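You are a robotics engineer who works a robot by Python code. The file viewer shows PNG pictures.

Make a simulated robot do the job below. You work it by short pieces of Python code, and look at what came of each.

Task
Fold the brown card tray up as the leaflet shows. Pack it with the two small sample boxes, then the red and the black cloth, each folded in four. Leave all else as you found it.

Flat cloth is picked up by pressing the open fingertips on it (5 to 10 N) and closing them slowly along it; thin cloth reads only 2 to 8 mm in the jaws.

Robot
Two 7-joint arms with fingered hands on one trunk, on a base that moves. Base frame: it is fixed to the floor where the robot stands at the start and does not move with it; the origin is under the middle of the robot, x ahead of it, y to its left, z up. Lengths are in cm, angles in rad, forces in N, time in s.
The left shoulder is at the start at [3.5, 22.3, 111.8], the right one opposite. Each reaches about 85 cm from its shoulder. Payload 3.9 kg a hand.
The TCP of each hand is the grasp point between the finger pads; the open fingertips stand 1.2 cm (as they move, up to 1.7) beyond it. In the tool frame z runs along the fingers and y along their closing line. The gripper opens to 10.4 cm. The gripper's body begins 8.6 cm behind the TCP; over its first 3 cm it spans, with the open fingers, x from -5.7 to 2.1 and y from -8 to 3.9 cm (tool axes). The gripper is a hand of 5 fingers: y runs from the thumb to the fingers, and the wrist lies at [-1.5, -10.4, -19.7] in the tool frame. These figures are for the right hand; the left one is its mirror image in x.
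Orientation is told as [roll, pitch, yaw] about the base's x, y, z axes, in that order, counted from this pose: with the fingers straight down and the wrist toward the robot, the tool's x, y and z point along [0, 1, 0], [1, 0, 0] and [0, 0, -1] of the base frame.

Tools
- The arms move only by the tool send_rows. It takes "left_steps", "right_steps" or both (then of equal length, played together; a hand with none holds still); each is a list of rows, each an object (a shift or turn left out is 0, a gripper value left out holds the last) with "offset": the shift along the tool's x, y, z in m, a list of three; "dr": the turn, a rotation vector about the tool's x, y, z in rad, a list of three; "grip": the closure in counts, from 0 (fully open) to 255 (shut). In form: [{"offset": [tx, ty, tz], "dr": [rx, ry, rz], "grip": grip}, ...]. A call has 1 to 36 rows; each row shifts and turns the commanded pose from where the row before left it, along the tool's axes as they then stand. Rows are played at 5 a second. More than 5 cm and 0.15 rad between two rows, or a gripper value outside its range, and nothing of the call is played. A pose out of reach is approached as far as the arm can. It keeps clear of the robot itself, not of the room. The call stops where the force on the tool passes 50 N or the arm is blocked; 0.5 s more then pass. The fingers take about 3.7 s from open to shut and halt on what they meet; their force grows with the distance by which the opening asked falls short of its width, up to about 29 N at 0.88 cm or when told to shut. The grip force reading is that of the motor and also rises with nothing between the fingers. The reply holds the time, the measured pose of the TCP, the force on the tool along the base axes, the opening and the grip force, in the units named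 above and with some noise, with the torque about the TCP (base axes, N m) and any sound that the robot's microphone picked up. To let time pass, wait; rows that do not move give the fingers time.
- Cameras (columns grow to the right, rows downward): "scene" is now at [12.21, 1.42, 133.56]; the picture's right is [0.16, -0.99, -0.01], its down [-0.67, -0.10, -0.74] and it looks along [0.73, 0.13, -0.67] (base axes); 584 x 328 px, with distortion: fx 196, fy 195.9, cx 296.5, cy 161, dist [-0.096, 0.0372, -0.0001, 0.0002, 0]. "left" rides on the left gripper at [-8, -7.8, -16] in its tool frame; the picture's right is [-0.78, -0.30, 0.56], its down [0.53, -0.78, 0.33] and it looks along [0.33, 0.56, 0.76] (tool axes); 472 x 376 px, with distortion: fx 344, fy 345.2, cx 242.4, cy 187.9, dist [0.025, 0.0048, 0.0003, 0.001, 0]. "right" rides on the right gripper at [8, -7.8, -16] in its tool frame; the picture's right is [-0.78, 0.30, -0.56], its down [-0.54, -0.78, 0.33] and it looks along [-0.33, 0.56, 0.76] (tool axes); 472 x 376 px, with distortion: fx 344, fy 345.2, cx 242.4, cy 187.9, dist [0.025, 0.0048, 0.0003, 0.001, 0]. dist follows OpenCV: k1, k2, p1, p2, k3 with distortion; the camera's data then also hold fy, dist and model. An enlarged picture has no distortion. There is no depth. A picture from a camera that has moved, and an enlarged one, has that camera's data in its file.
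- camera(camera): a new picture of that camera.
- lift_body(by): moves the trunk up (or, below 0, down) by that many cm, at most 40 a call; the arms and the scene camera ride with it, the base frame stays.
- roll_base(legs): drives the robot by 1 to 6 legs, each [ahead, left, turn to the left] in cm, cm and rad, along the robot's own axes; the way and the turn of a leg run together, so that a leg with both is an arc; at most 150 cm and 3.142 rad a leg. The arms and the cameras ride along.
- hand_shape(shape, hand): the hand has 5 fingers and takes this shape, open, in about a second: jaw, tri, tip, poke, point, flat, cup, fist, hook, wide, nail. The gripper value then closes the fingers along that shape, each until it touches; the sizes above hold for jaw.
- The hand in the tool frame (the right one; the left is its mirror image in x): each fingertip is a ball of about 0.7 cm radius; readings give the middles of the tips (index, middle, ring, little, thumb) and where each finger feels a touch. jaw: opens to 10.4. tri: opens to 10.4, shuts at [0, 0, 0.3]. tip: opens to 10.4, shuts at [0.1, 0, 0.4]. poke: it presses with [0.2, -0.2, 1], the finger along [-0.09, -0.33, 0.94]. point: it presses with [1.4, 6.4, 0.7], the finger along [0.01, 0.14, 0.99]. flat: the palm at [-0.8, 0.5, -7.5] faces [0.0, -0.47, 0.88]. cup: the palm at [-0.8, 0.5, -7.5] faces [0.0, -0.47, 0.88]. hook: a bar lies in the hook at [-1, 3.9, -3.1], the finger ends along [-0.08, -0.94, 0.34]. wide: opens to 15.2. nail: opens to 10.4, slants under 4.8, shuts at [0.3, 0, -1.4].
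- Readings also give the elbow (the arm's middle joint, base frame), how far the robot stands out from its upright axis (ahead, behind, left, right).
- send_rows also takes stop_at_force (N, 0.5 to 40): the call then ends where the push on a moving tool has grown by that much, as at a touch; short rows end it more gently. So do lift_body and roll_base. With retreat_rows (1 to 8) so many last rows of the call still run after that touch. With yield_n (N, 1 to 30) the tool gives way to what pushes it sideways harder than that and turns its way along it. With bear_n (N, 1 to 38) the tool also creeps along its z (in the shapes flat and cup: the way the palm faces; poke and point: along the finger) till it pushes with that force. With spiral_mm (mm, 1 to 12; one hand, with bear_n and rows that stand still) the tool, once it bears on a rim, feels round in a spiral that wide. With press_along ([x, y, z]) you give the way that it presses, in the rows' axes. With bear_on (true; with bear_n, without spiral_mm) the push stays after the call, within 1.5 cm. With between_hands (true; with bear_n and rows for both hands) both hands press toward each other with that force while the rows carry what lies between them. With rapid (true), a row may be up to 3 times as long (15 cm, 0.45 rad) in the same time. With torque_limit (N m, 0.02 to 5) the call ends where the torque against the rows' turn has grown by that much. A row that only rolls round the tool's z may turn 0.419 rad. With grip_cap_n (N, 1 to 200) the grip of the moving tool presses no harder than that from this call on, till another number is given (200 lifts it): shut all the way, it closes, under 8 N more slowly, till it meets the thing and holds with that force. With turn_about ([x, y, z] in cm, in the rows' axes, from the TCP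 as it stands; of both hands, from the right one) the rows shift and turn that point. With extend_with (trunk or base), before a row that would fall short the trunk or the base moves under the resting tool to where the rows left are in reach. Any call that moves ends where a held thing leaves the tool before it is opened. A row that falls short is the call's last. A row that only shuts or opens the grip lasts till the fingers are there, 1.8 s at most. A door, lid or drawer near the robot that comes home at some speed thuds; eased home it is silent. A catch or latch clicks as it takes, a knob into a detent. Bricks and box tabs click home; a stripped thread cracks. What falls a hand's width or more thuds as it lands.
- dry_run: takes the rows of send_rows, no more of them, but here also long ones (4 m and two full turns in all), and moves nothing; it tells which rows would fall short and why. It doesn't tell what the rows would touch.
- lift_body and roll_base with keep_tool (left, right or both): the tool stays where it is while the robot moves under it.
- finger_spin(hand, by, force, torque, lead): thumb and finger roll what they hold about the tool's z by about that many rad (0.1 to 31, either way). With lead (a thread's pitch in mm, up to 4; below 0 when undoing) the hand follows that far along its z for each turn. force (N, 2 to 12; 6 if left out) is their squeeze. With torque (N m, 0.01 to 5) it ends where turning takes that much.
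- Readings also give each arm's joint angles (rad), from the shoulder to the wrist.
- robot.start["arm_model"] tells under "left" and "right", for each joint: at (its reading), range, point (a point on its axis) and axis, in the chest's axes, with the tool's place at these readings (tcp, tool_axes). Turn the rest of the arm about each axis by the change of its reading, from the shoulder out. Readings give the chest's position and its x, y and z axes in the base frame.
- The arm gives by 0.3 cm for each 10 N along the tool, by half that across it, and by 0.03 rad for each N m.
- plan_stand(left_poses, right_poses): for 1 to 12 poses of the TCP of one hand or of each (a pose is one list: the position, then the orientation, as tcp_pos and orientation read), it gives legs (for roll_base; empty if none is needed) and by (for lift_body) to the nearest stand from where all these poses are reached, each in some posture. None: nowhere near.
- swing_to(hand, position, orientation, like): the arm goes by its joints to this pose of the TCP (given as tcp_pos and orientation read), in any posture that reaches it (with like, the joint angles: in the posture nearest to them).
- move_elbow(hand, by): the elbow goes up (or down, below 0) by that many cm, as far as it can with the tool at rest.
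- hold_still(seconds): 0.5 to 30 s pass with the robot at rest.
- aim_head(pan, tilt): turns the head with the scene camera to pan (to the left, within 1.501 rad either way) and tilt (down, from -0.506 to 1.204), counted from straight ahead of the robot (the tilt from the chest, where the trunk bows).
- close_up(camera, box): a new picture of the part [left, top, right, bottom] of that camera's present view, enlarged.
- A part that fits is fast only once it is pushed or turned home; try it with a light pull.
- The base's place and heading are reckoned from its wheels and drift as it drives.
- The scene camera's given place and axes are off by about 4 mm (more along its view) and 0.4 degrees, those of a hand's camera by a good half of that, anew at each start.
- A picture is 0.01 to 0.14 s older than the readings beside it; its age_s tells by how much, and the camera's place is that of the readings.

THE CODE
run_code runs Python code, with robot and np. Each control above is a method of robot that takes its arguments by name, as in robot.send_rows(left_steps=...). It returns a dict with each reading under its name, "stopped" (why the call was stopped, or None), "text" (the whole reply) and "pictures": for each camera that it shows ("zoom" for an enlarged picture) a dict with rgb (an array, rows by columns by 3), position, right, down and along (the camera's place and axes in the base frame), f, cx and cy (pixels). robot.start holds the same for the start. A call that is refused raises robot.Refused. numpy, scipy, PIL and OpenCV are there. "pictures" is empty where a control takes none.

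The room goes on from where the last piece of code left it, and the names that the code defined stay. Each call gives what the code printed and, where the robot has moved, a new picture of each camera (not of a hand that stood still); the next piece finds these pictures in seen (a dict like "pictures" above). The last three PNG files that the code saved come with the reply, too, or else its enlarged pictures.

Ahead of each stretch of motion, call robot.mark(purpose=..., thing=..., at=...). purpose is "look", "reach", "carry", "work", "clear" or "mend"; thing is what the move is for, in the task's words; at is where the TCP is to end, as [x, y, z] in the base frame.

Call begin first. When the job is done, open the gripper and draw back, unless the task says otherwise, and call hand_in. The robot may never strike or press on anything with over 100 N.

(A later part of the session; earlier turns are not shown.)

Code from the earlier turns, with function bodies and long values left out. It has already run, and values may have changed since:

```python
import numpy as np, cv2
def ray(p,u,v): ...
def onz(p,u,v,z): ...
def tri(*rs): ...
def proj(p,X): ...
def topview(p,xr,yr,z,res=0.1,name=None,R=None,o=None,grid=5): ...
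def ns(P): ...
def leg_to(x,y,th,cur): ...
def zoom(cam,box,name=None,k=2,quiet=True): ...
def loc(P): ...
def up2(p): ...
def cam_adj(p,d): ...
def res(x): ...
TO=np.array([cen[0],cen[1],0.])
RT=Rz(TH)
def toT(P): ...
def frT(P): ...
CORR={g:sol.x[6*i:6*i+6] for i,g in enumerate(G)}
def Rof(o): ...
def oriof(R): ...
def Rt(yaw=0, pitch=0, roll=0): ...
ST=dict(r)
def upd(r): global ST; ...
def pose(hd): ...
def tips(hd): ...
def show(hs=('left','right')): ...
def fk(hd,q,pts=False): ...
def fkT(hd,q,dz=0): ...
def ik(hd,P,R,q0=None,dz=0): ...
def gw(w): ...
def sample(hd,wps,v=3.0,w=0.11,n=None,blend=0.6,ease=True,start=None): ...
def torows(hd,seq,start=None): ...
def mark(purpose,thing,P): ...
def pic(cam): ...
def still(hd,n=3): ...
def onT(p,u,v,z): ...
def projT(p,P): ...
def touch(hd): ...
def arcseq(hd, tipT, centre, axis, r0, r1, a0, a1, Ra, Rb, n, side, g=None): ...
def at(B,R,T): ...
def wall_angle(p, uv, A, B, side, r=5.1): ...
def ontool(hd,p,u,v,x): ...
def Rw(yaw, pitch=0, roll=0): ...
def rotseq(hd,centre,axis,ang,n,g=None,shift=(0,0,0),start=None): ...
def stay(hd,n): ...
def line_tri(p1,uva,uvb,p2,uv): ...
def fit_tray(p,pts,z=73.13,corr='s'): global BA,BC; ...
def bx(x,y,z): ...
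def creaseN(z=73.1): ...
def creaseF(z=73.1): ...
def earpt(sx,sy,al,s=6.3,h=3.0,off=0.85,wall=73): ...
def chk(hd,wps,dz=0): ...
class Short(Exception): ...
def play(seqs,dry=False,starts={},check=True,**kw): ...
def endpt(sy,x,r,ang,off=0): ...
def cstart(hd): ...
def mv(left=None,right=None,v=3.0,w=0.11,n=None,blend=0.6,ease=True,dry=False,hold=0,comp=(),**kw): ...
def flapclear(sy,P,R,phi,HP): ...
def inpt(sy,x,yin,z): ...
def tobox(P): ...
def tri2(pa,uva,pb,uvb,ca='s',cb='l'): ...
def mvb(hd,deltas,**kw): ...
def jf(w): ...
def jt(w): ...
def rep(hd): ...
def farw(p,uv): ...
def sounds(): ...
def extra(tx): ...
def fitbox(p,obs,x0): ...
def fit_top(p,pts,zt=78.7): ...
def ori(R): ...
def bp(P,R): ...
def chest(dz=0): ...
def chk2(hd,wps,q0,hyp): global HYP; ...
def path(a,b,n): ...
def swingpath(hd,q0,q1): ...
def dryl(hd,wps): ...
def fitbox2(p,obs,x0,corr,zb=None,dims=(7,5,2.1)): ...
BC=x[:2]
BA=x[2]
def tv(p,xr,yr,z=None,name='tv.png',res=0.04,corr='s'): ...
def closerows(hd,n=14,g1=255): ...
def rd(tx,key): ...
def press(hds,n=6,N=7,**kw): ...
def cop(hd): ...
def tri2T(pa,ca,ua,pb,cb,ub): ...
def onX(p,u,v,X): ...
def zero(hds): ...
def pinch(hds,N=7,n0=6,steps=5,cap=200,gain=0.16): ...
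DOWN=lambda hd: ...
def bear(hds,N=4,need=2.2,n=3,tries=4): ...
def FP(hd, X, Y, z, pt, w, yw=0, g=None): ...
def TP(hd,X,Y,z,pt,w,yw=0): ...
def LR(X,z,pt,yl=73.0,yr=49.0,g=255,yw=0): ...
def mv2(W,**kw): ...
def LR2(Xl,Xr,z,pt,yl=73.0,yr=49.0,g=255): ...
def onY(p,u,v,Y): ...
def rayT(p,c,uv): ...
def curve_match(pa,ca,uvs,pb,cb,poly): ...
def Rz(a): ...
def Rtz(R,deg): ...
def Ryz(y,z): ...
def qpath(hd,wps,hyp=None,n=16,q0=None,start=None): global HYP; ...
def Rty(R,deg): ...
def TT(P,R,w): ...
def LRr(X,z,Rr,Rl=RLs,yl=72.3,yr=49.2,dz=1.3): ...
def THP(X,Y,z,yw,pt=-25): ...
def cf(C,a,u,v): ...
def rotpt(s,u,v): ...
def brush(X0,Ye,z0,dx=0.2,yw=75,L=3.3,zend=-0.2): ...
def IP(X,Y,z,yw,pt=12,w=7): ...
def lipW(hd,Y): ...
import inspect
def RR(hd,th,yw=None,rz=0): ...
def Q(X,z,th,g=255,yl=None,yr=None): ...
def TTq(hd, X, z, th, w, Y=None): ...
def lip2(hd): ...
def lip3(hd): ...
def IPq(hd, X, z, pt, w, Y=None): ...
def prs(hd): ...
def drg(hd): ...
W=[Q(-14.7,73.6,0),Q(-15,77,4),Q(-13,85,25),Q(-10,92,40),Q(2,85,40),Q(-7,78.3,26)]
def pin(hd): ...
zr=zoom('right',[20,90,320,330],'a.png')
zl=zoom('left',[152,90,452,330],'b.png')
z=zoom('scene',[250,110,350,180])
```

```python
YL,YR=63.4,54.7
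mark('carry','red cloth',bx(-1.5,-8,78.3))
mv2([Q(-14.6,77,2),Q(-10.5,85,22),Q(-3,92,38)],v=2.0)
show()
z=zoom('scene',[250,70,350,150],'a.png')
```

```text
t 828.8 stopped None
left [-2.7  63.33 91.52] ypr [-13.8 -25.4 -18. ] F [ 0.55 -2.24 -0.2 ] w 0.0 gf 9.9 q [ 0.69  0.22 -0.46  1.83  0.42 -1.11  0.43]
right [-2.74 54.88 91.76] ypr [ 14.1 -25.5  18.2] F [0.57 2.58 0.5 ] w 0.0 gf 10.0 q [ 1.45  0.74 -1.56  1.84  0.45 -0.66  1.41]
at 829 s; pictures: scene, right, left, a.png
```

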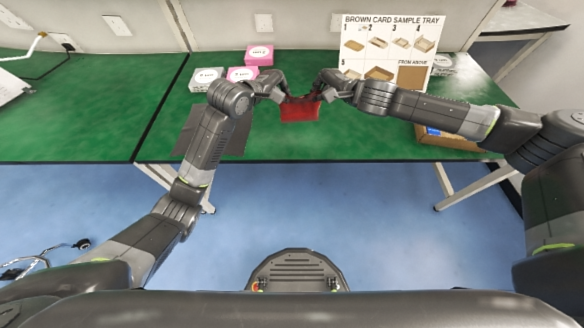

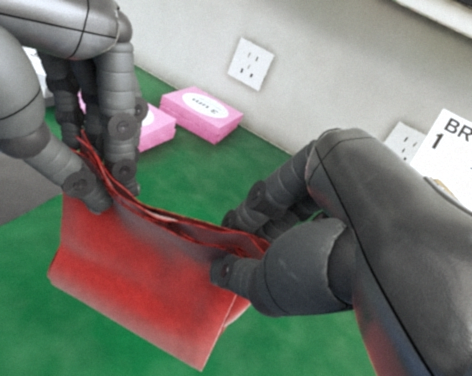

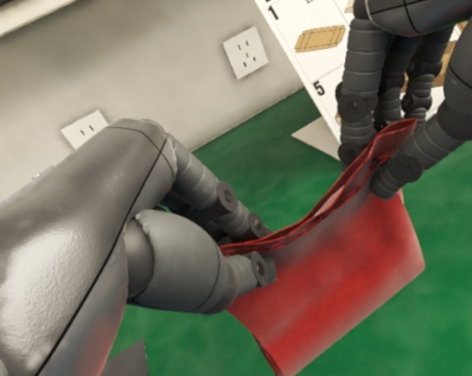

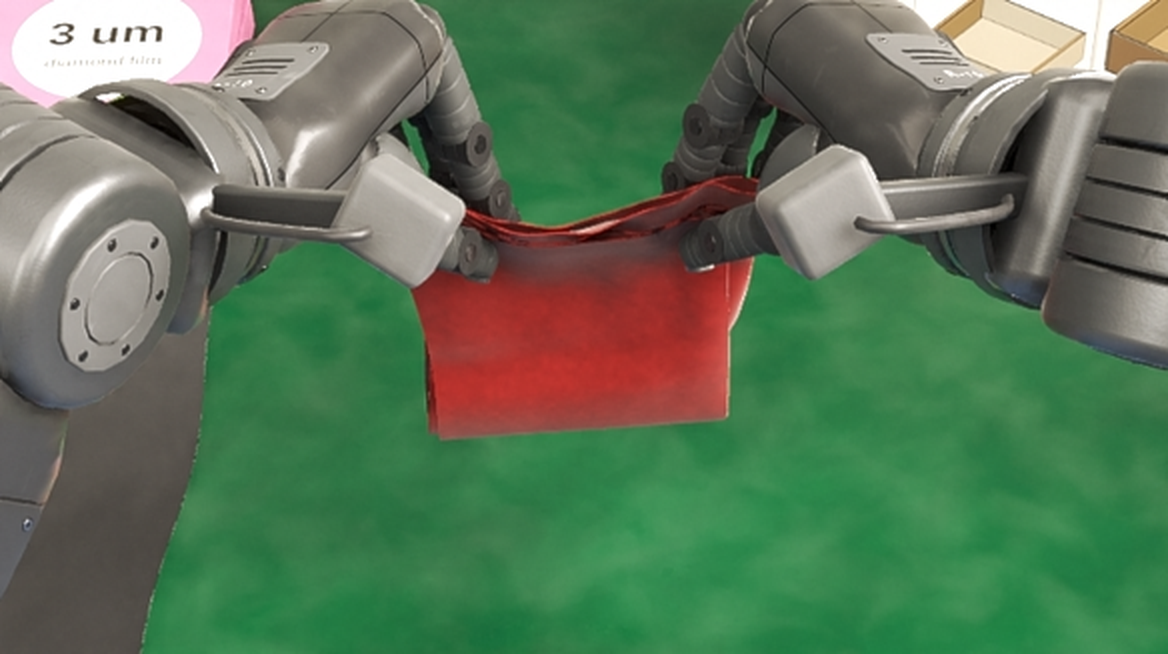

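```python
T_=bx(-55.5,-2.45,0);print(T_)
cur=ST['robot x, y, heading'];tg=frT(T_);lg=leg_to(tg[0],tg[1],0.730+BA,cur);print(lg)
upd(robot.roll_base(legs=[lg]))
show()
z=zoom('scene',[235,85,365,175],'b.png')
```

```text
[-54.21   6.97   0.  ]
[12.695055427332042, -52.36426487036017, -0.18509146417474953]
t 834.1 stopped None
left [ 4.51  0.34 91.5 ] ypr [-23.6 -25.5 -18.3] F [ 0.12 -2.12  0.2 ] w 0.0 gf 9.4 q [ 0.68  0.22 -0.46  1.83  0.42 -1.11  0.43]
right [ 3.01 -7.99 91.78] ypr [  3.9 -25.6  18. ] F [1.   2.46 0.8 ] w 0.0 gf 10.3 q [ 1.45  0.74 -1.56  1.84  0.44 -0.66  1.42]
at 834 s; pictures: scene, right, left, b.png
```

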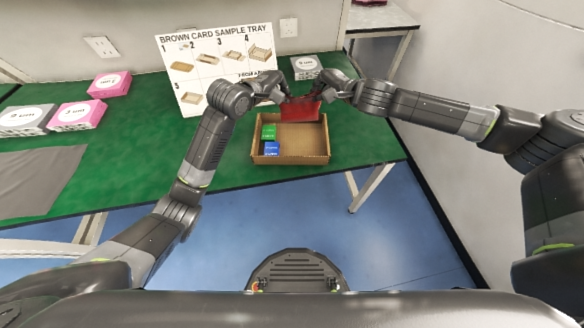

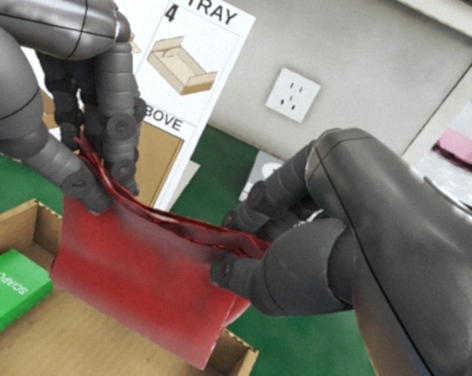

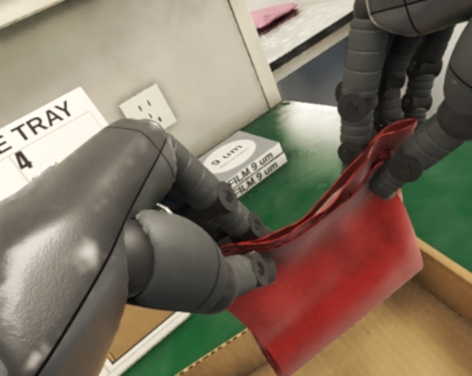

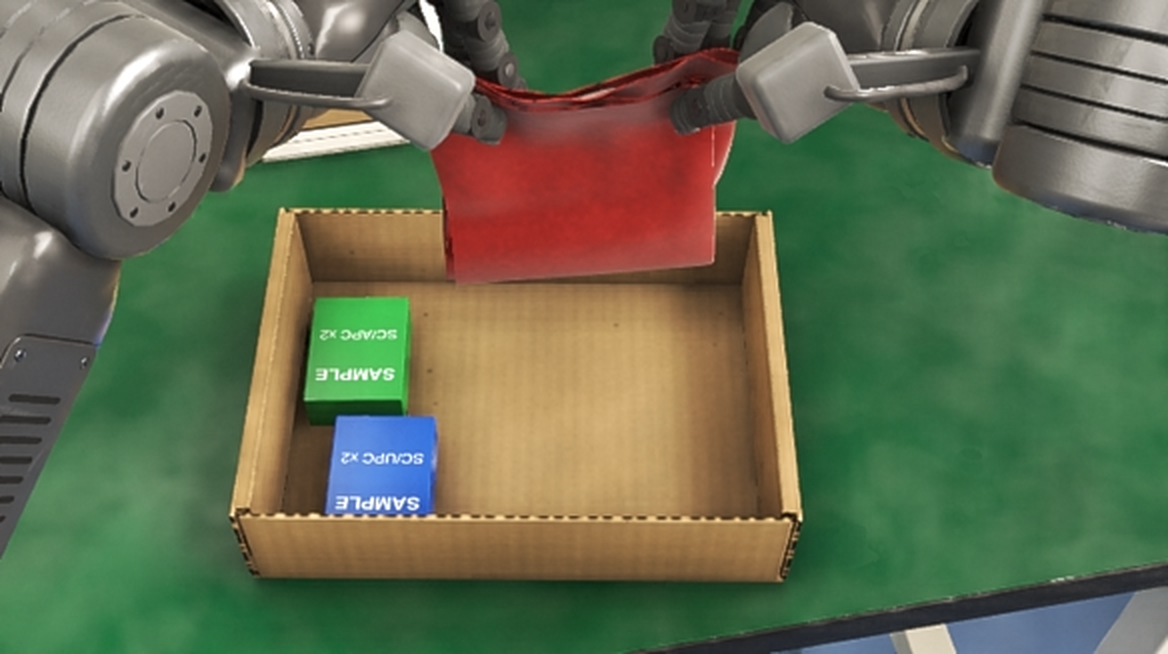

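```python
pts=[((9.75,13.1,0),(279,208)),((9.75,-13.1,0),(773,211)),((-9.6,13.1,0),(231,515)),((-9.6,-13.1,0),(802,517)),((-9.75,13.1,73.0),(251,576)),((-9.75,-13.1,73.0),(787,581))]
x=fit_top(z,pts)
BC=x[:2];BA=x[2]
pz=cam_adj(z,CORR['s'])
for nm,uv,h in [('floor far L',(311,281),73.3),('floor far R',(743,285),73.3),('green base nearR',(405,415),73.3),('green base nearL',(308,425),73.3)]:
    print(nm,tobox(onT(pz,*uv,h)).round(2))
for h in [75.3,75.8,76.3]:
    print(h,[tobox(onT(pz,*uv,h)).round(1)[:2].tolist() for uv in [(305,401),(404,400),(410,297),(336,417),(436,417),(430,512)]])
zr=pic('right');zl=pic('left')
for ua,ub in [((457,282),(49,276)),((714,263),(203,370))]:
    P,e=tri2T(z,'s',ua,zr,'r',ub);print(tobox(P).round(2),e)
for hd in ['left','right']: print(tobox(pose(hd)[0]).round(2))
```

```text
[ 1.09 -0.37 -0.19 78.38] -10.9 2.2
floor far L [ 9.43 12.13 73.3 ]
floor far R [  9.31 -12.05  73.3 ]
green base nearR [ 0.02  6.21 73.3 ]
green base nearL [-0.68 11.23 73.3 ]
75.3 [[-0.7, 11.1], [-0.6, 6.0], [6.4, 6.2], [-1.7, 9.4], [-1.6, 4.3], [-7.4, 4.3]]
75.8 [[-1.1, 11.0], [-1.0, 6.0], [6.0, 6.1], [-2.1, 9.3], [-2.0, 4.3], [-7.8, 4.2]]
76.3 [[-1.5, 10.8], [-1.4, 5.9], [5.5, 6.0], [-2.5, 9.2], [-2.4, 4.2], [-8.1, 4.2]]
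[ 1.97  3.21 81.68] 0.34
[ 3.79 -9.4  80.8 ] 0.08
[ 3.22  1.34 91.5 ]
[ 3.32 -7.13 91.78]
at 835 s; pictures: none, as the robot has not moved
```

```python
def QB(x,z,th,g=255,yl=0.85,yr=-7.85,dzl=0):
    rz=np.degrees(BA)
    return (bx(x,yl,z+dzl),RR('left',th,rz=rz),g),(bx(x,yr,z),RR('right',th,rz=rz),g)
W=[QB(6.6,87.5,38),QB(7.3,84.6,38,dzl=-0.2),QB(5.2,82.9,35,dzl=-0.2),QB(1.7,80.7,30,dzl=-0.3),QB(-1.2,78.9,26,dzl=-0.4)]
mark('carry','red cloth',W[-1][1][0])
zero(['left','right'])
mv2(W,v=1.3,blend=0.4)
show();print([[tobox(t).round(1).tolist() for t in tips(h)] for h in('left','right')])
z=zoom('scene',[245,105,345,175],'b.png')
```

```text
t 838.9 stopped None
left [-0.01  0.49 78.54] ypr [-26.4 -37.7 -15. ] F [ 0.16 -4.17  0.5 ] w 0.0 gf 10.0 q [ 0.29  0.25 -0.5   1.78  0.21 -0.51  0.33]
right [-1.51 -7.9  79.09] ypr [  5.  -38.   14.5] F [2.35 3.53 4.9 ] w 0.0 gf 5.6 q [ 0.81  0.72 -1.29  1.83 -0.45 -0.58  1.66]
  > right_touch: [-, -, -, [-4.8, 0.16, -0.49], -]
[[[-1.1, -0.3, 78.5], [-0.3, 1.4, 78.2], [-0.1, 3.0, 78.0], [0.1, 4.8, 78.7], [-1.9, 0.6, 77.6]], [[-0.7, -6.9, 79.2], [-0.1, -8.5, 78.7], [0.0, -10.4, 78.5], [0.4, -12.2, 79.4], [-1.6, -7.8, 78.3]]]
at 839 s; pictures: scene, right, left, b.png
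```

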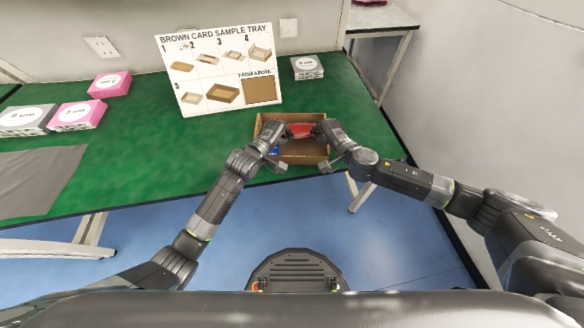

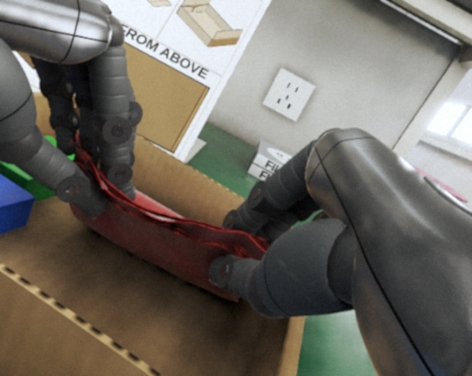

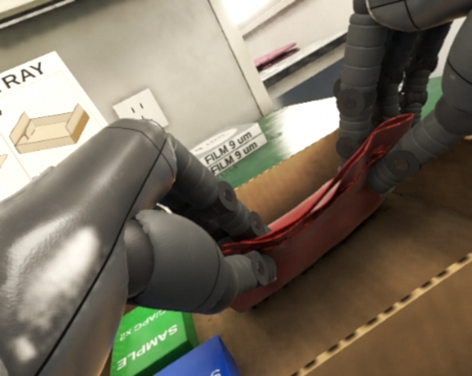

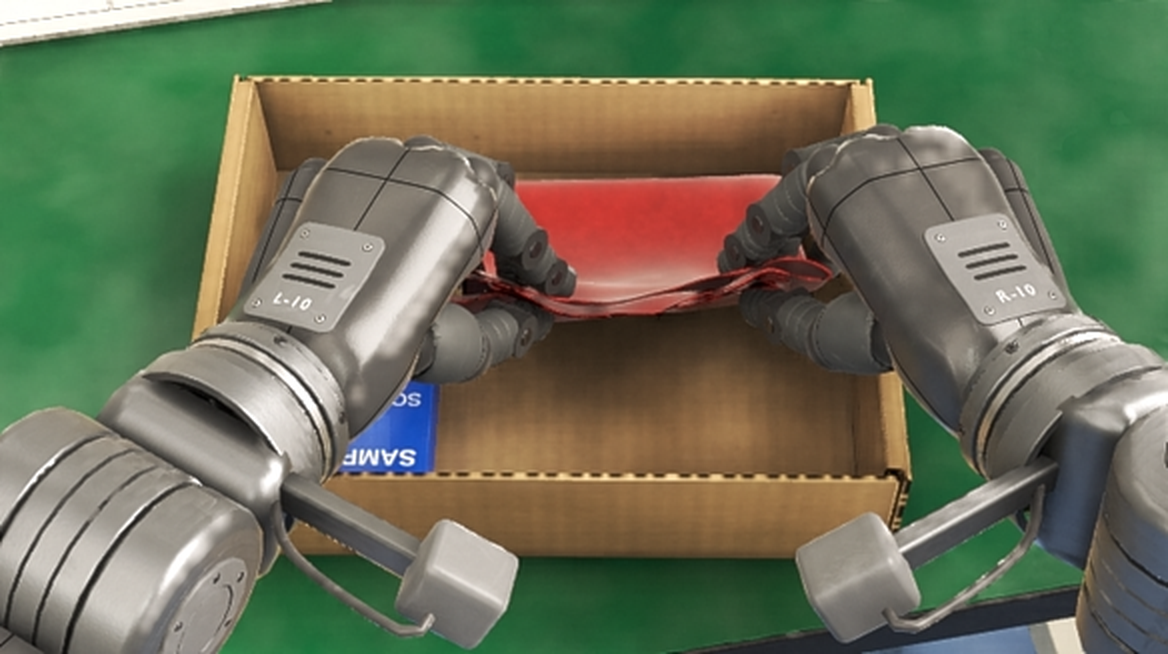

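```python
mark('clear','red cloth',QB(-4.2,80.4,24)[1][0])
mv2([QB(-1.1,79.5,26,gw(2.0),dzl=-0.7)],n=4,ease=False,hold=1)
mv2([QB(-2.8,79.6,24,gw(2.3),dzl=-0.5),QB(-4.2,80.4,24,gw(2.6),dzl=-0.2)],v=0.8)
show();print([[tobox(t).round(1).tolist() for t in tips(h)] for h in('left','right')])
z=zoom('scene',[245,105,345,175],'b.png')
```

```text
t 842.9 stopped None
left [-2.97  1.32 80.22] ypr [-26.9 -39.9 -14. ] F [ 1.   -0.09 -0.3 ] w 2.62 gf 0.0 q [ 0.2   0.26 -0.48  1.92  0.15 -0.53  0.33]
right [-4.46 -7.34 80.44] ypr [  4.7 -39.1  14.1] F [ 0.52 -0.47  1.3 ] w 2.55 gf 0.1 q [ 0.76  0.76 -1.27  1.96 -0.47 -0.67  1.64]
[[[-2.9, -0.2, 81.3], [-2.2, 1.2, 81.0], [-1.7, 3.0, 81.0], [-1.4, 4.7, 81.8], [-5.7, 1.2, 78.7]], [[-2.7, -6.8, 81.6], [-2.0, -8.2, 81.2], [-1.5, -10.0, 81.2], [-1.4, -11.7, 81.9], [-5.5, -8.3, 79.0]]]
at 843 s; pictures: scene, right, left, b.png
```

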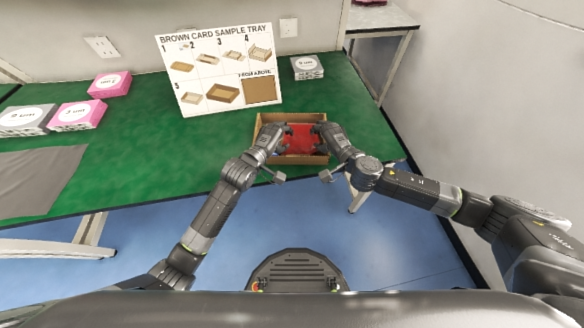

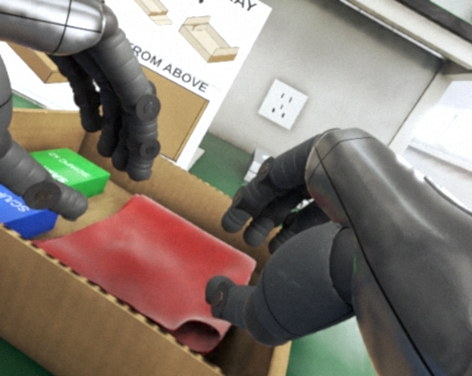

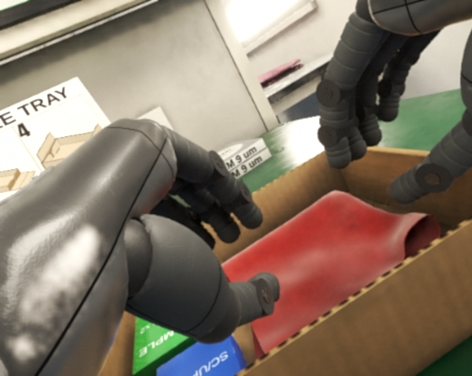

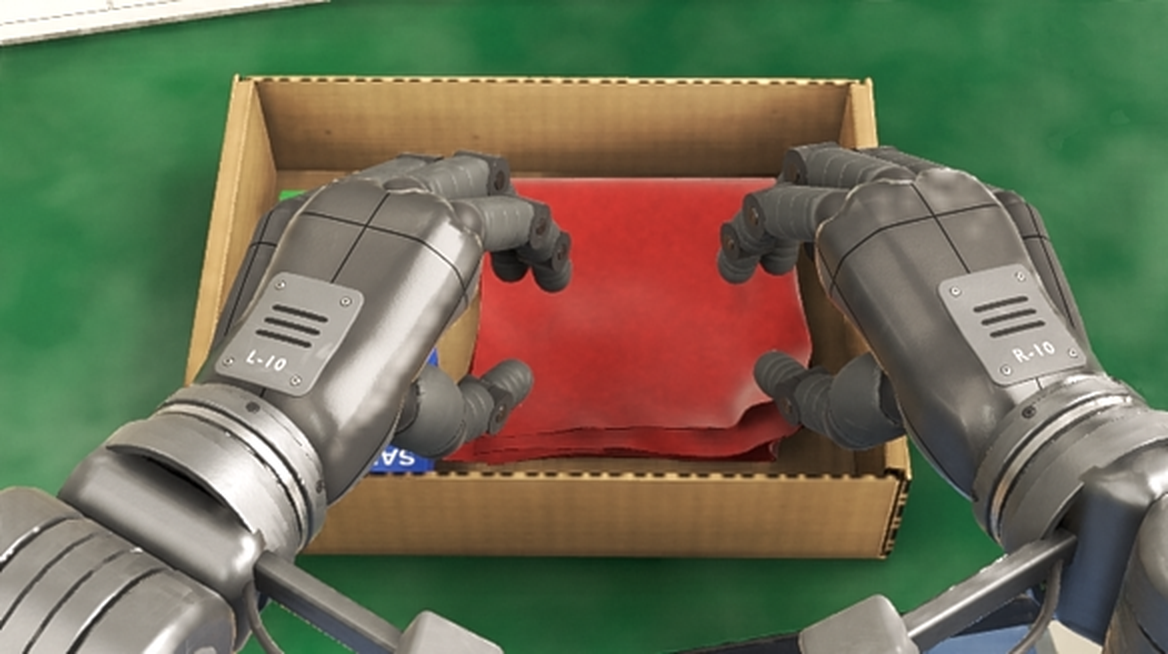

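```python
def RB(x,y,z,R,g):
    # pose given in the robot's own frame
    c=ST['robot x, y, heading'];a=c[2]-0.730;o=toT(np.array([c[0],c[1],0.0]));o[2]=0
    return (o+Rz(a)@np.array([x,y,z],float),Rz(a)@R,g)
print(toT(np.array(ST['robot x, y, heading'][:2]+[0])),ST['robot x, y, heading'])
WL=[RB(50.3,5.2,83.5,RR('left',22),gw(3.2)),RB(47.5,12,85.5,Rt(0,-50),gw(6.5))]
WR=[RB(50.3,-7.0,83.7,RR('right',22),gw(3.2)),RB(47.5,-12,85.5,Rt(0,-50),gw(6.5))]
mark('reach','black cloth',[-12.4,81,71.5])
mv(left=WL,right=WR,v=2.5)
z=zoom('scene',[245,105,345,175],'a.png')
cur=ST['robot x, y, heading'];tg=frT([-61.7,93.0,0]);lg=leg_to(tg[0],tg[1],0.730,cur);print(lg)
upd(robot.roll_base(legs=[lg]))
show()
z=zoom('scene',[225,85,375,180],'b.png')
tv(z,(-20,22),(72,114))
```

```text
[-53.98   7.63   0.  ] [78.42, -106.46, 0.551]
[-15.347475646248418, 84.44173286964751, 0.17899999999999994]
t 850.5 stopped None
left [-13.47 103.32  85.56] ypr [ -1.6 -49.7  -0.1] F [1.19 0.28 0.4 ] w 6.38 gf 0.1 q [-0.08  0.11 -0.4   2.2  -0.72 -0.64  0.67]
right [-14.02  79.46  85.45] ypr [ -1. -50.  -0.] F [ 0.18 -0.7   1.  ] w 6.47 gf 0.1 q [ 0.61  0.72 -1.26  2.2  -0.79 -1.32  1.5 ]
at 850 s; pictures: scene, right, left, a.png, b.png, tv.png
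```

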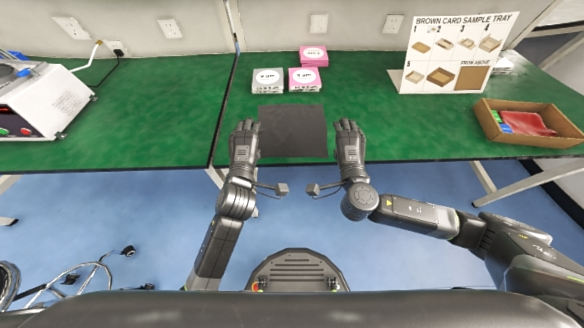

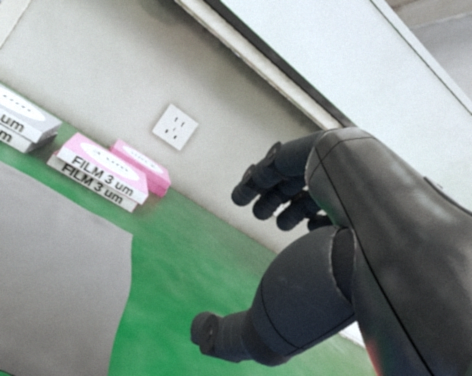

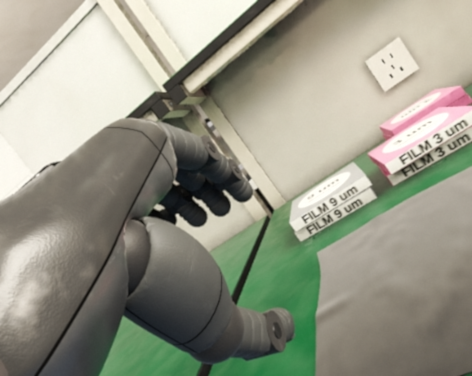

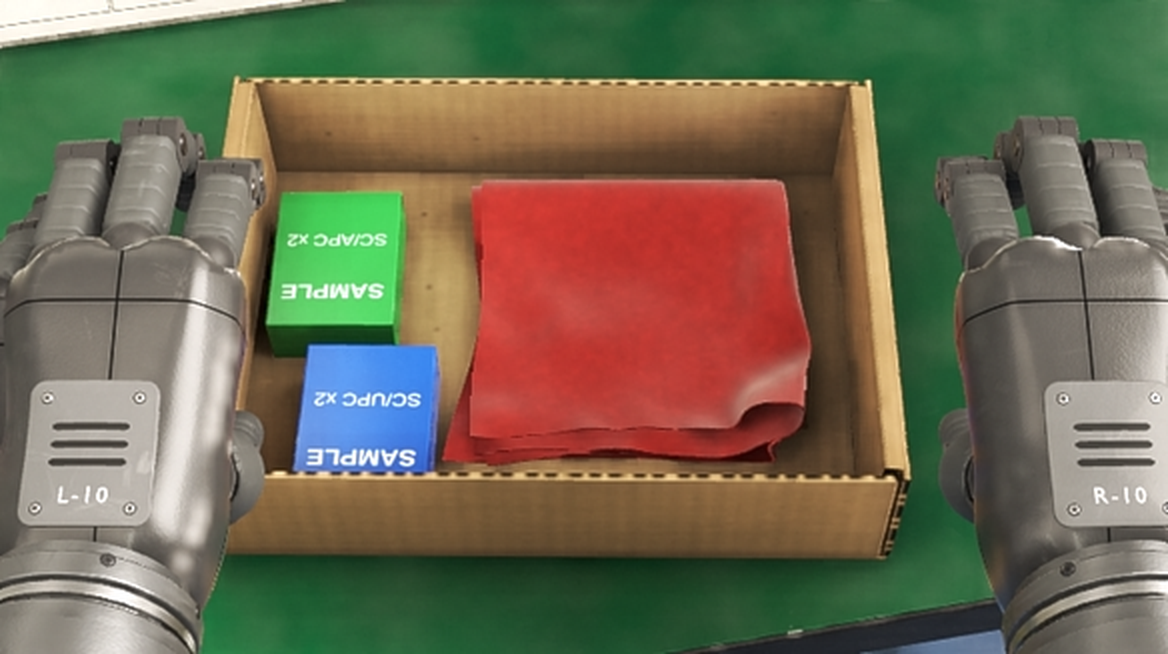

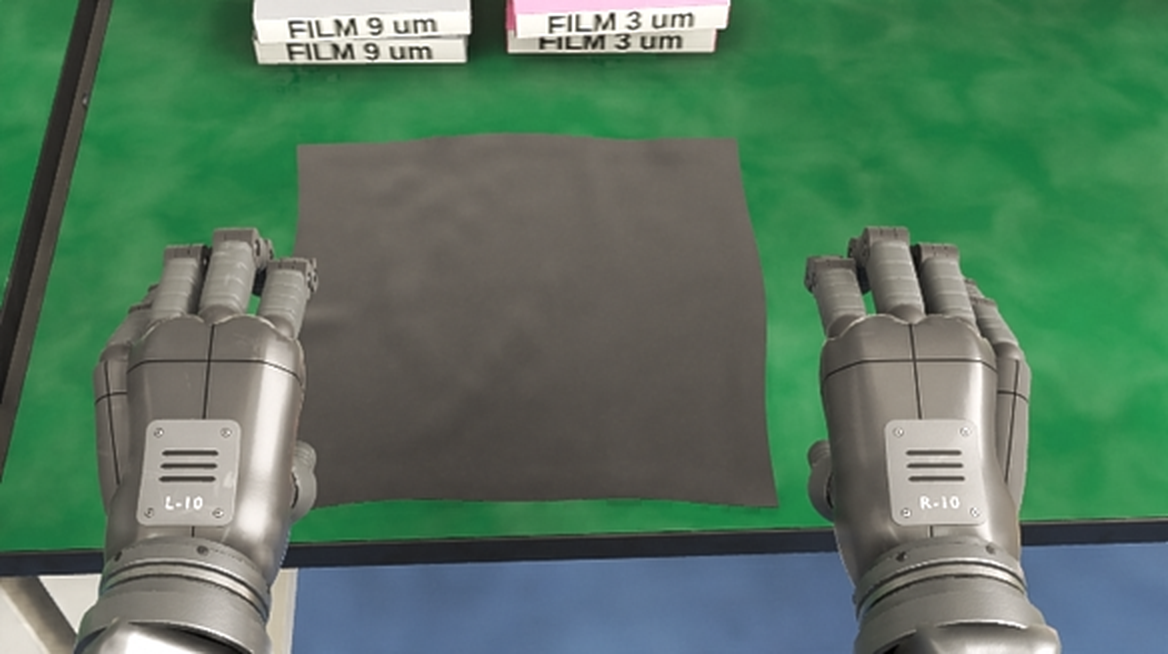

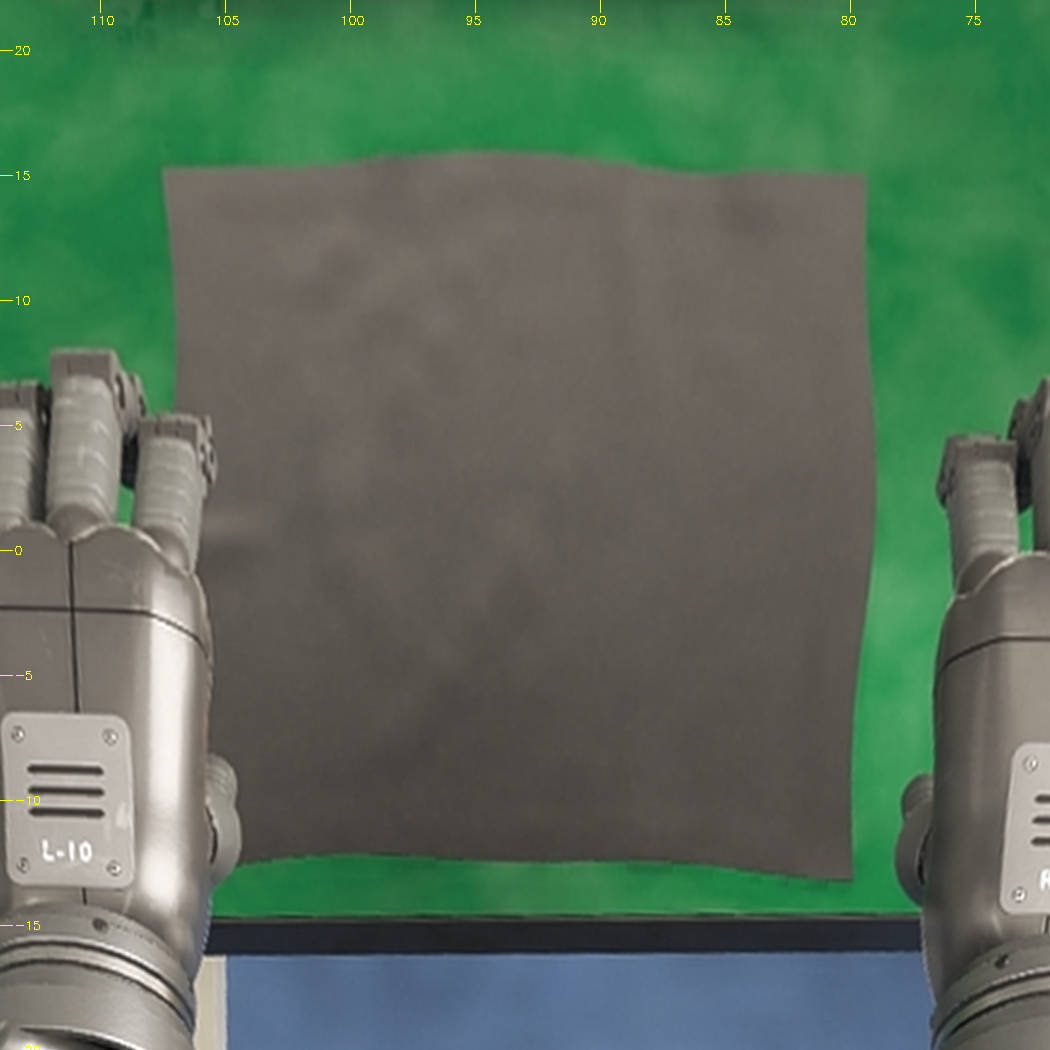

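```python
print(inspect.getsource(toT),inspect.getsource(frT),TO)
TO_old=TO.copy()
TO=TO+RT@np.array([-0.95,0.62,0])
ps=cam_adj(z,CORR['s'])
for uv in [(0,552),(300,544),(600,537),(820,531),(1160,521)]: print(onT(ps,*uv,73.0).round(2))
zz=zoom('scene',[100,110,500,200],'a.png')
zl=zoom('left',[200,180,472,376],'b.png')
show()
```

```text
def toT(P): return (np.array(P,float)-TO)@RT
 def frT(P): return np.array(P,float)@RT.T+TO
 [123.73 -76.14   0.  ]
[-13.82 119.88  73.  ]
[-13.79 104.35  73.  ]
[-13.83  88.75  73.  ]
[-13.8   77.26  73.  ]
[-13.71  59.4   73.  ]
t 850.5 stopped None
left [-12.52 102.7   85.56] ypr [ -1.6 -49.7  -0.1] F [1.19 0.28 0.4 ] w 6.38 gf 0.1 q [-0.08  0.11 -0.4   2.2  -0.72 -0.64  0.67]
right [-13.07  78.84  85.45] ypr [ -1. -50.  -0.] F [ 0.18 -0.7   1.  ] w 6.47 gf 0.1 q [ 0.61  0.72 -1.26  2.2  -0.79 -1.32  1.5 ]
at 850 s; pictures: a.png, b.png
```

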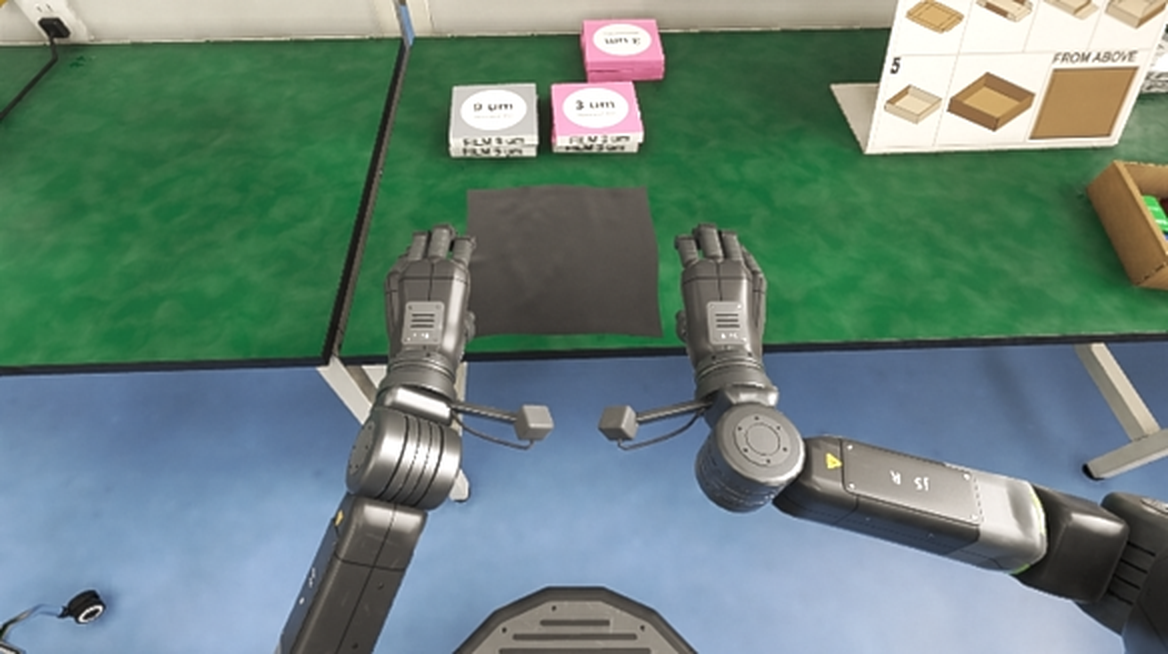

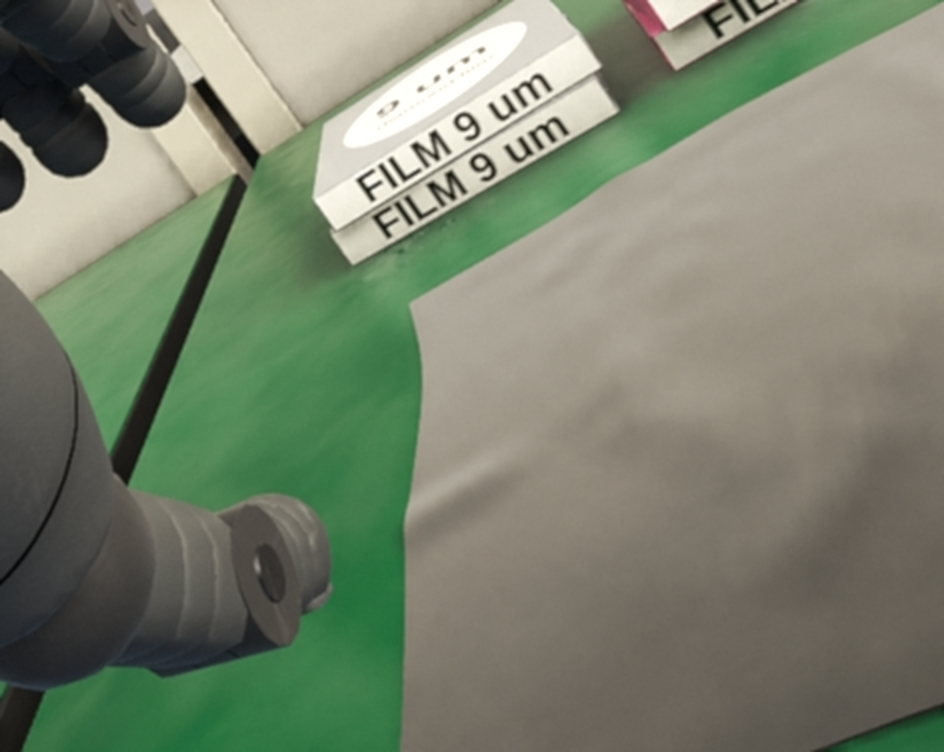

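```python
TO=TO+RT@np.array([-0.1,0,0])
pl=cam_adj(zl,CORR['l'])
for uv in [(410,303),(421,390),(405,520),(404,650),(400,750),(790,750),(940,703)]: print(onT(pl,*uv,73.1).round(2))
for uv in [(298,145),(737,139),(778,506),(740,504),(540,501),(400,499),(315,507)]: print('s',onT(cam_adj(z,CORR['s']),*uv,73.1).round(2))
```

```text
[ 16.33 106.96  73.1 ]
[  8.53 106.46  73.1 ]
[  1.33 107.01  73.1 ]
[ -4.12 106.97  73.1 ]
[ -7.27 107.03  73.1 ]
[-11.05  99.22  73.1 ]
[-11.26  96.75  73.1 ]
s [ 16.25 106.81  73.1 ]
s [15.91 78.69 73.1 ]
s [-12.14  79.29  73.1 ]
s [-11.96  81.28  73.1 ]
s [-11.46  91.83  73.1 ]
s [-11.11  99.25  73.1 ]
s [-11.48 103.72  73.1 ]
at 850 s; pictures: none, as the robot has not moved
```

```python
YL,YR=104.9,81.4
WL=[FP('left',-8.9,YL,78,-46,7.0),FP('left',-8.85,YL,74.6,-45,7.0),FP('left',-8.85,YL,73.72,-45,7.0)]
WR=[FP('right',-9.2,YR,78,-46,7.0),FP('right',-9.2,YR,74.6,-45,7.0),FP('right',-9.2,YR,73.72,-45,7.0)]
mark('reach','black cloth',WR[-1][0])
zero(['left','right'])
mv(left=WL,right=WR,v=1.7,blend=0.3,hold=1)
show();print(tips('left').round(2),tips('right').round(2))
```

```text
t 853.5 stopped None
left [-12.06 104.95  71.03] ypr [  0.  -45.3   0. ] F [0.47 0.38 2.3 ] w 6.93 gf 0.0 q [-0.09  0.23 -0.45  1.82 -1.21 -0.52  1.37]
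right [-12.43  81.43  71.08] ypr [ -0.2 -45.2   0.1] F [ 0.09 -0.35  1.7 ] w 6.95 gf 0.0 q [ 0.52  0.57 -1.36  1.78 -0.96 -1.18  1.77]
[[ -8.8  104.31  73.75]
 [ -8.88 106.01  73.72]
 [ -9.15 107.64  74.01]
 [-10.09 109.19  74.71]
 [-14.85 104.92  67.78]] [[ -9.18  82.08  73.74]
 [ -9.18  80.31  73.77]
 [ -9.42  78.68  74.11]
 [-10.29  77.16  75.13]
 [-15.27  81.43  67.85]]
at 854 s; pictures: scene, right, left
```

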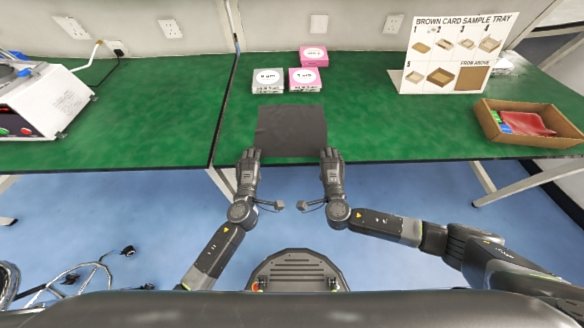

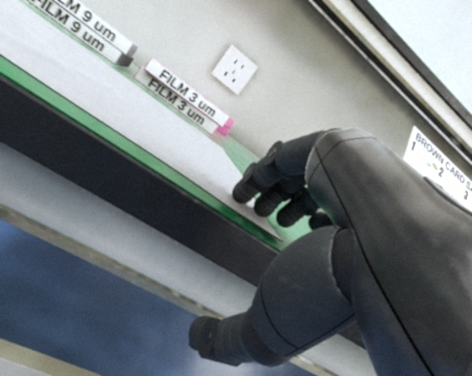

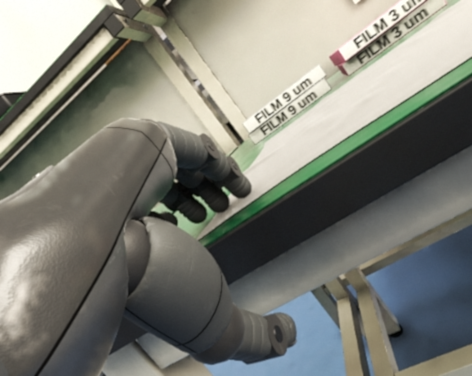

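```python
WL=[FP('left',-9.2,YL,73.7,-46,6.9),FP('left',-13.05,YL,73.68,-62,5.0)]
WR=[FP('right',-9.5,YR,73.66,-46,6.9),FP('right',-13.05,YR,73.66,-62,5.0)]
mark('work','black cloth',WR[-1][0])
mv(left=WL,right=WR,n=9,blend=0.2)
show();print(tips('left').round(2),tips('right').round(2))
zr=zoom('right',[20,90,320,330],'a.png');zl=zoom('left',[152,90,452,330],'b.png')
z=zoom('scene',[225,85,375,180]);tv(z,(-22,20),(72,114))
```

```text
t 856.6 stopped None
left [-14.85 104.95  71.05] ypr [  0.3 -61.8  -0.3] F [ 1.8  -0.54  2.8 ] w 5.06 gf 0.1 q [-0.1   0.32 -0.61  1.65 -1.94 -0.77  2.13]
right [-14.9   81.32  71.07] ypr [  0.7 -61.9  -0.5] F [0.76 0.25 2.4 ] w 5.02 gf 0.1 q [ 0.44  0.53 -1.43  1.61 -1.4  -1.31  2.03]
[[-12.94 104.32  73.66]
 [-12.92 106.04  73.74]
 [-13.31 107.71  73.94]
 [-14.22 109.33  74.67]
 [-16.15 105.    67.91]] [[-12.98  81.94  73.82]
 [-12.98  80.23  73.81]
 [-13.36  78.52  73.9 ]
 [-14.33  77.18  74.59]
 [-16.26  81.36  67.98]]
at 857 s; pictures: scene, right, left, a.png, b.png, tv.png
```

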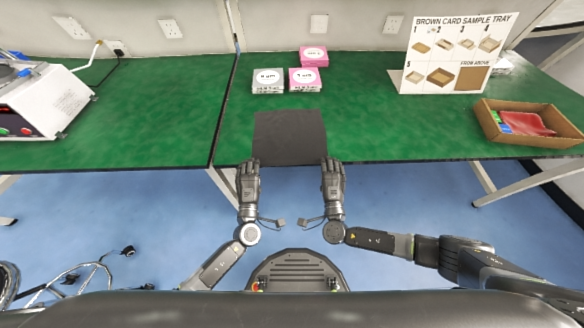

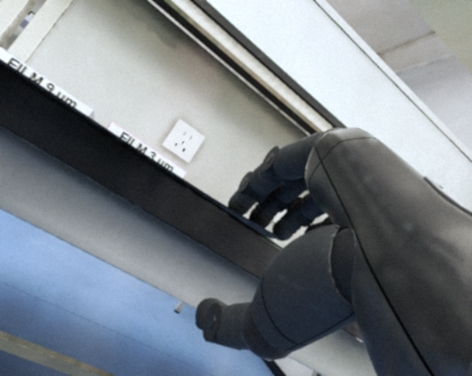

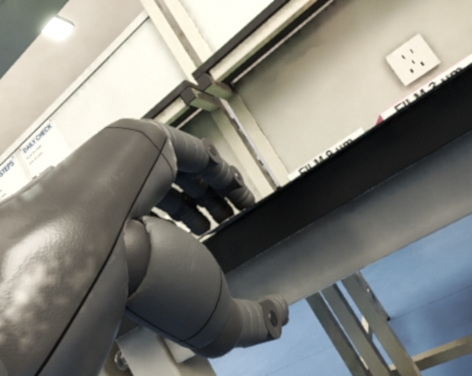

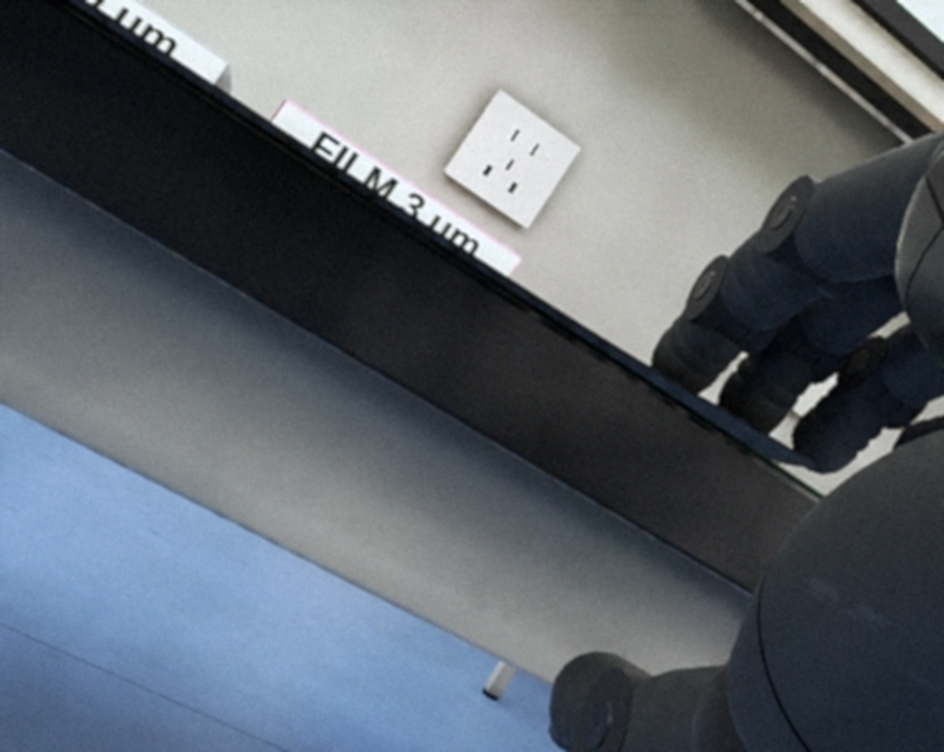

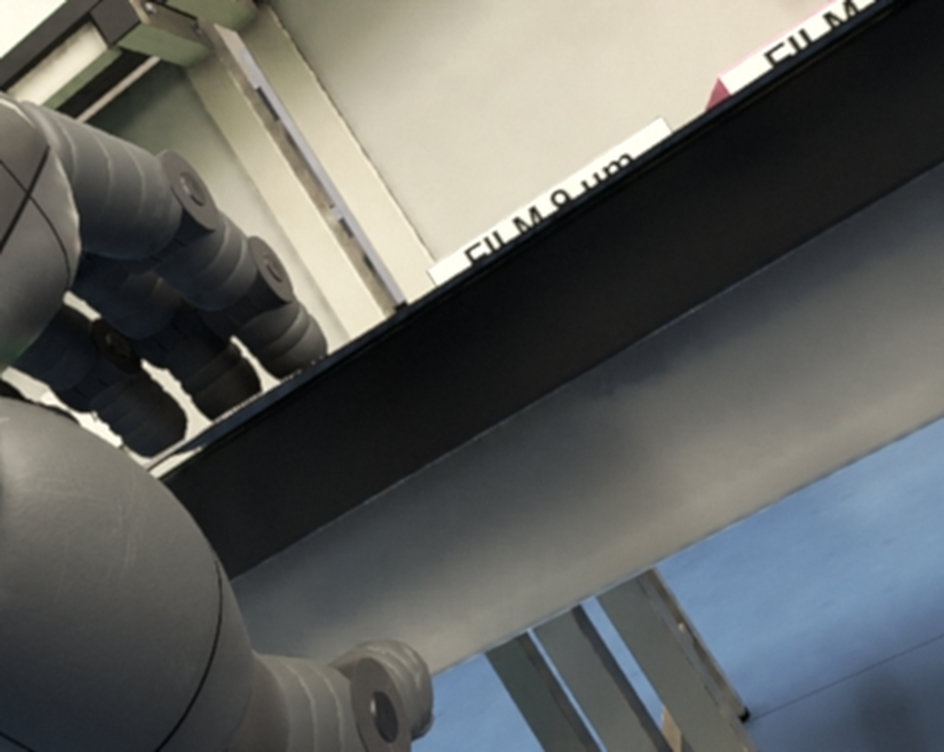

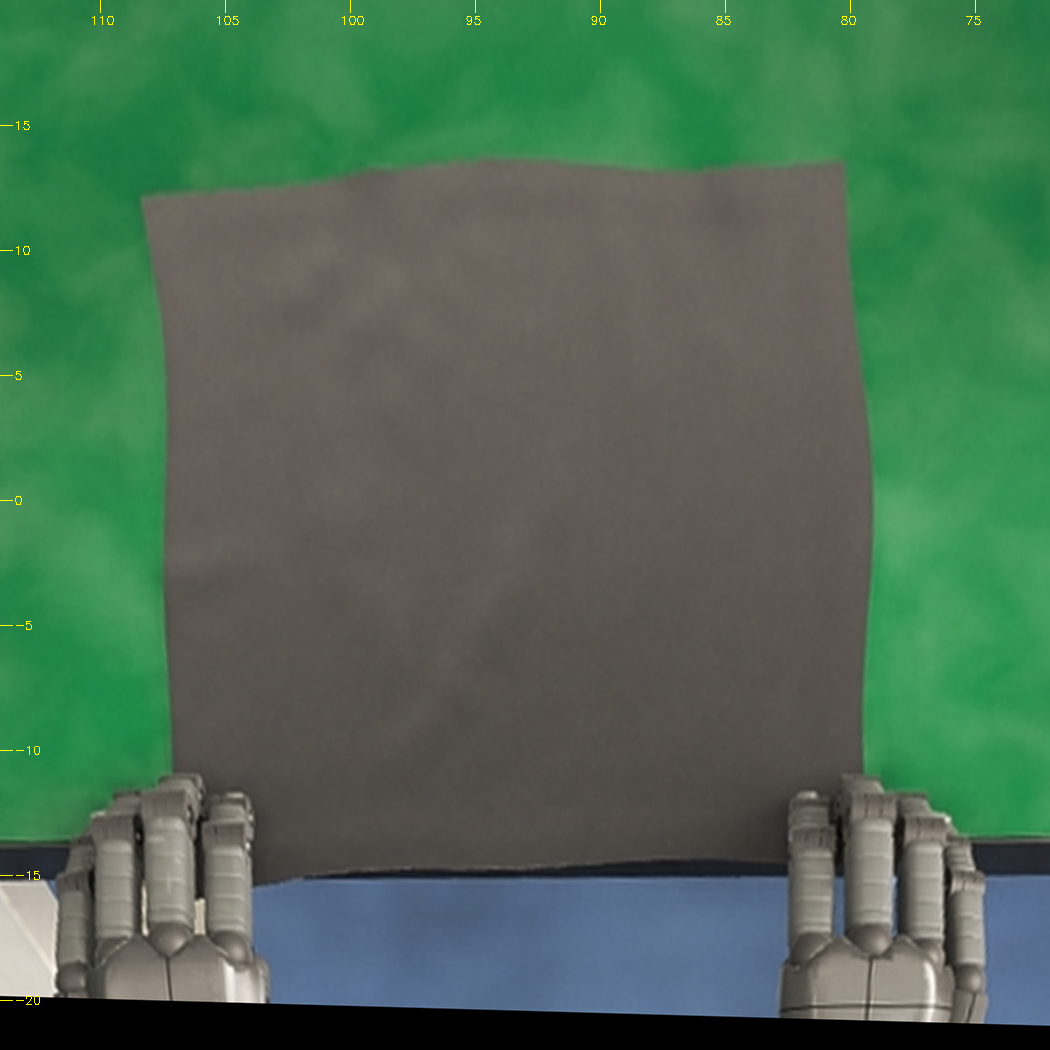

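```python
WR=[FP('right',-13.0,YR,74.4,-61,5.1),FP('right',-11.7,YR,74.4,-58,5.3),FP('right',-11.7,YR,73.55,-58,5.3)]
mark('mend','black cloth',FP('right',-13.1,YR,73.6,-62,5.0)[0])
mv(right=WR,n=7,blend=0.15,ease=False,hold=1)
show(['right']);print(tips('right').round(2))
mv(right=[FP('right',-13.15,YR,73.58,-62,5.0)],n=5)
show(['right']);print(tips('right').round(2))
z=zoom('scene',[225,85,375,180]);tv(z,(-22,20),(72,114))
```

```text
t 858.5 stopped None
right [-13.78  81.35  71.07] ypr [ -0.4 -58.4   0.4] F [ 0.36 -0.05  2.7 ] w 5.24 gf 0.0 q [ 0.45  0.54 -1.4   1.64 -1.32 -1.26  1.99]
[[-11.69  81.98  73.75]
 [-11.66  80.24  73.71]
 [-12.02  78.51  74.04]
 [-12.93  77.07  74.7 ]
 [-15.26  81.38  67.94]]
t 859.9 stopped None
right [-15.06  81.44  70.91] ypr [ -0.2 -61.6   0.3] F [ 1.45 -0.63  4.3 ] w 5.19 gf 0.1 q [ 0.43  0.52 -1.42  1.61 -1.4  -1.31  2.03]
[[-13.12  82.07  73.7 ]
 [-13.09  80.33  73.66]
 [-13.57  78.66  73.85]
 [-14.44  77.17  74.54]
 [-16.38  81.42  67.8 ]]
at 860 s; pictures: scene, tv.png
```

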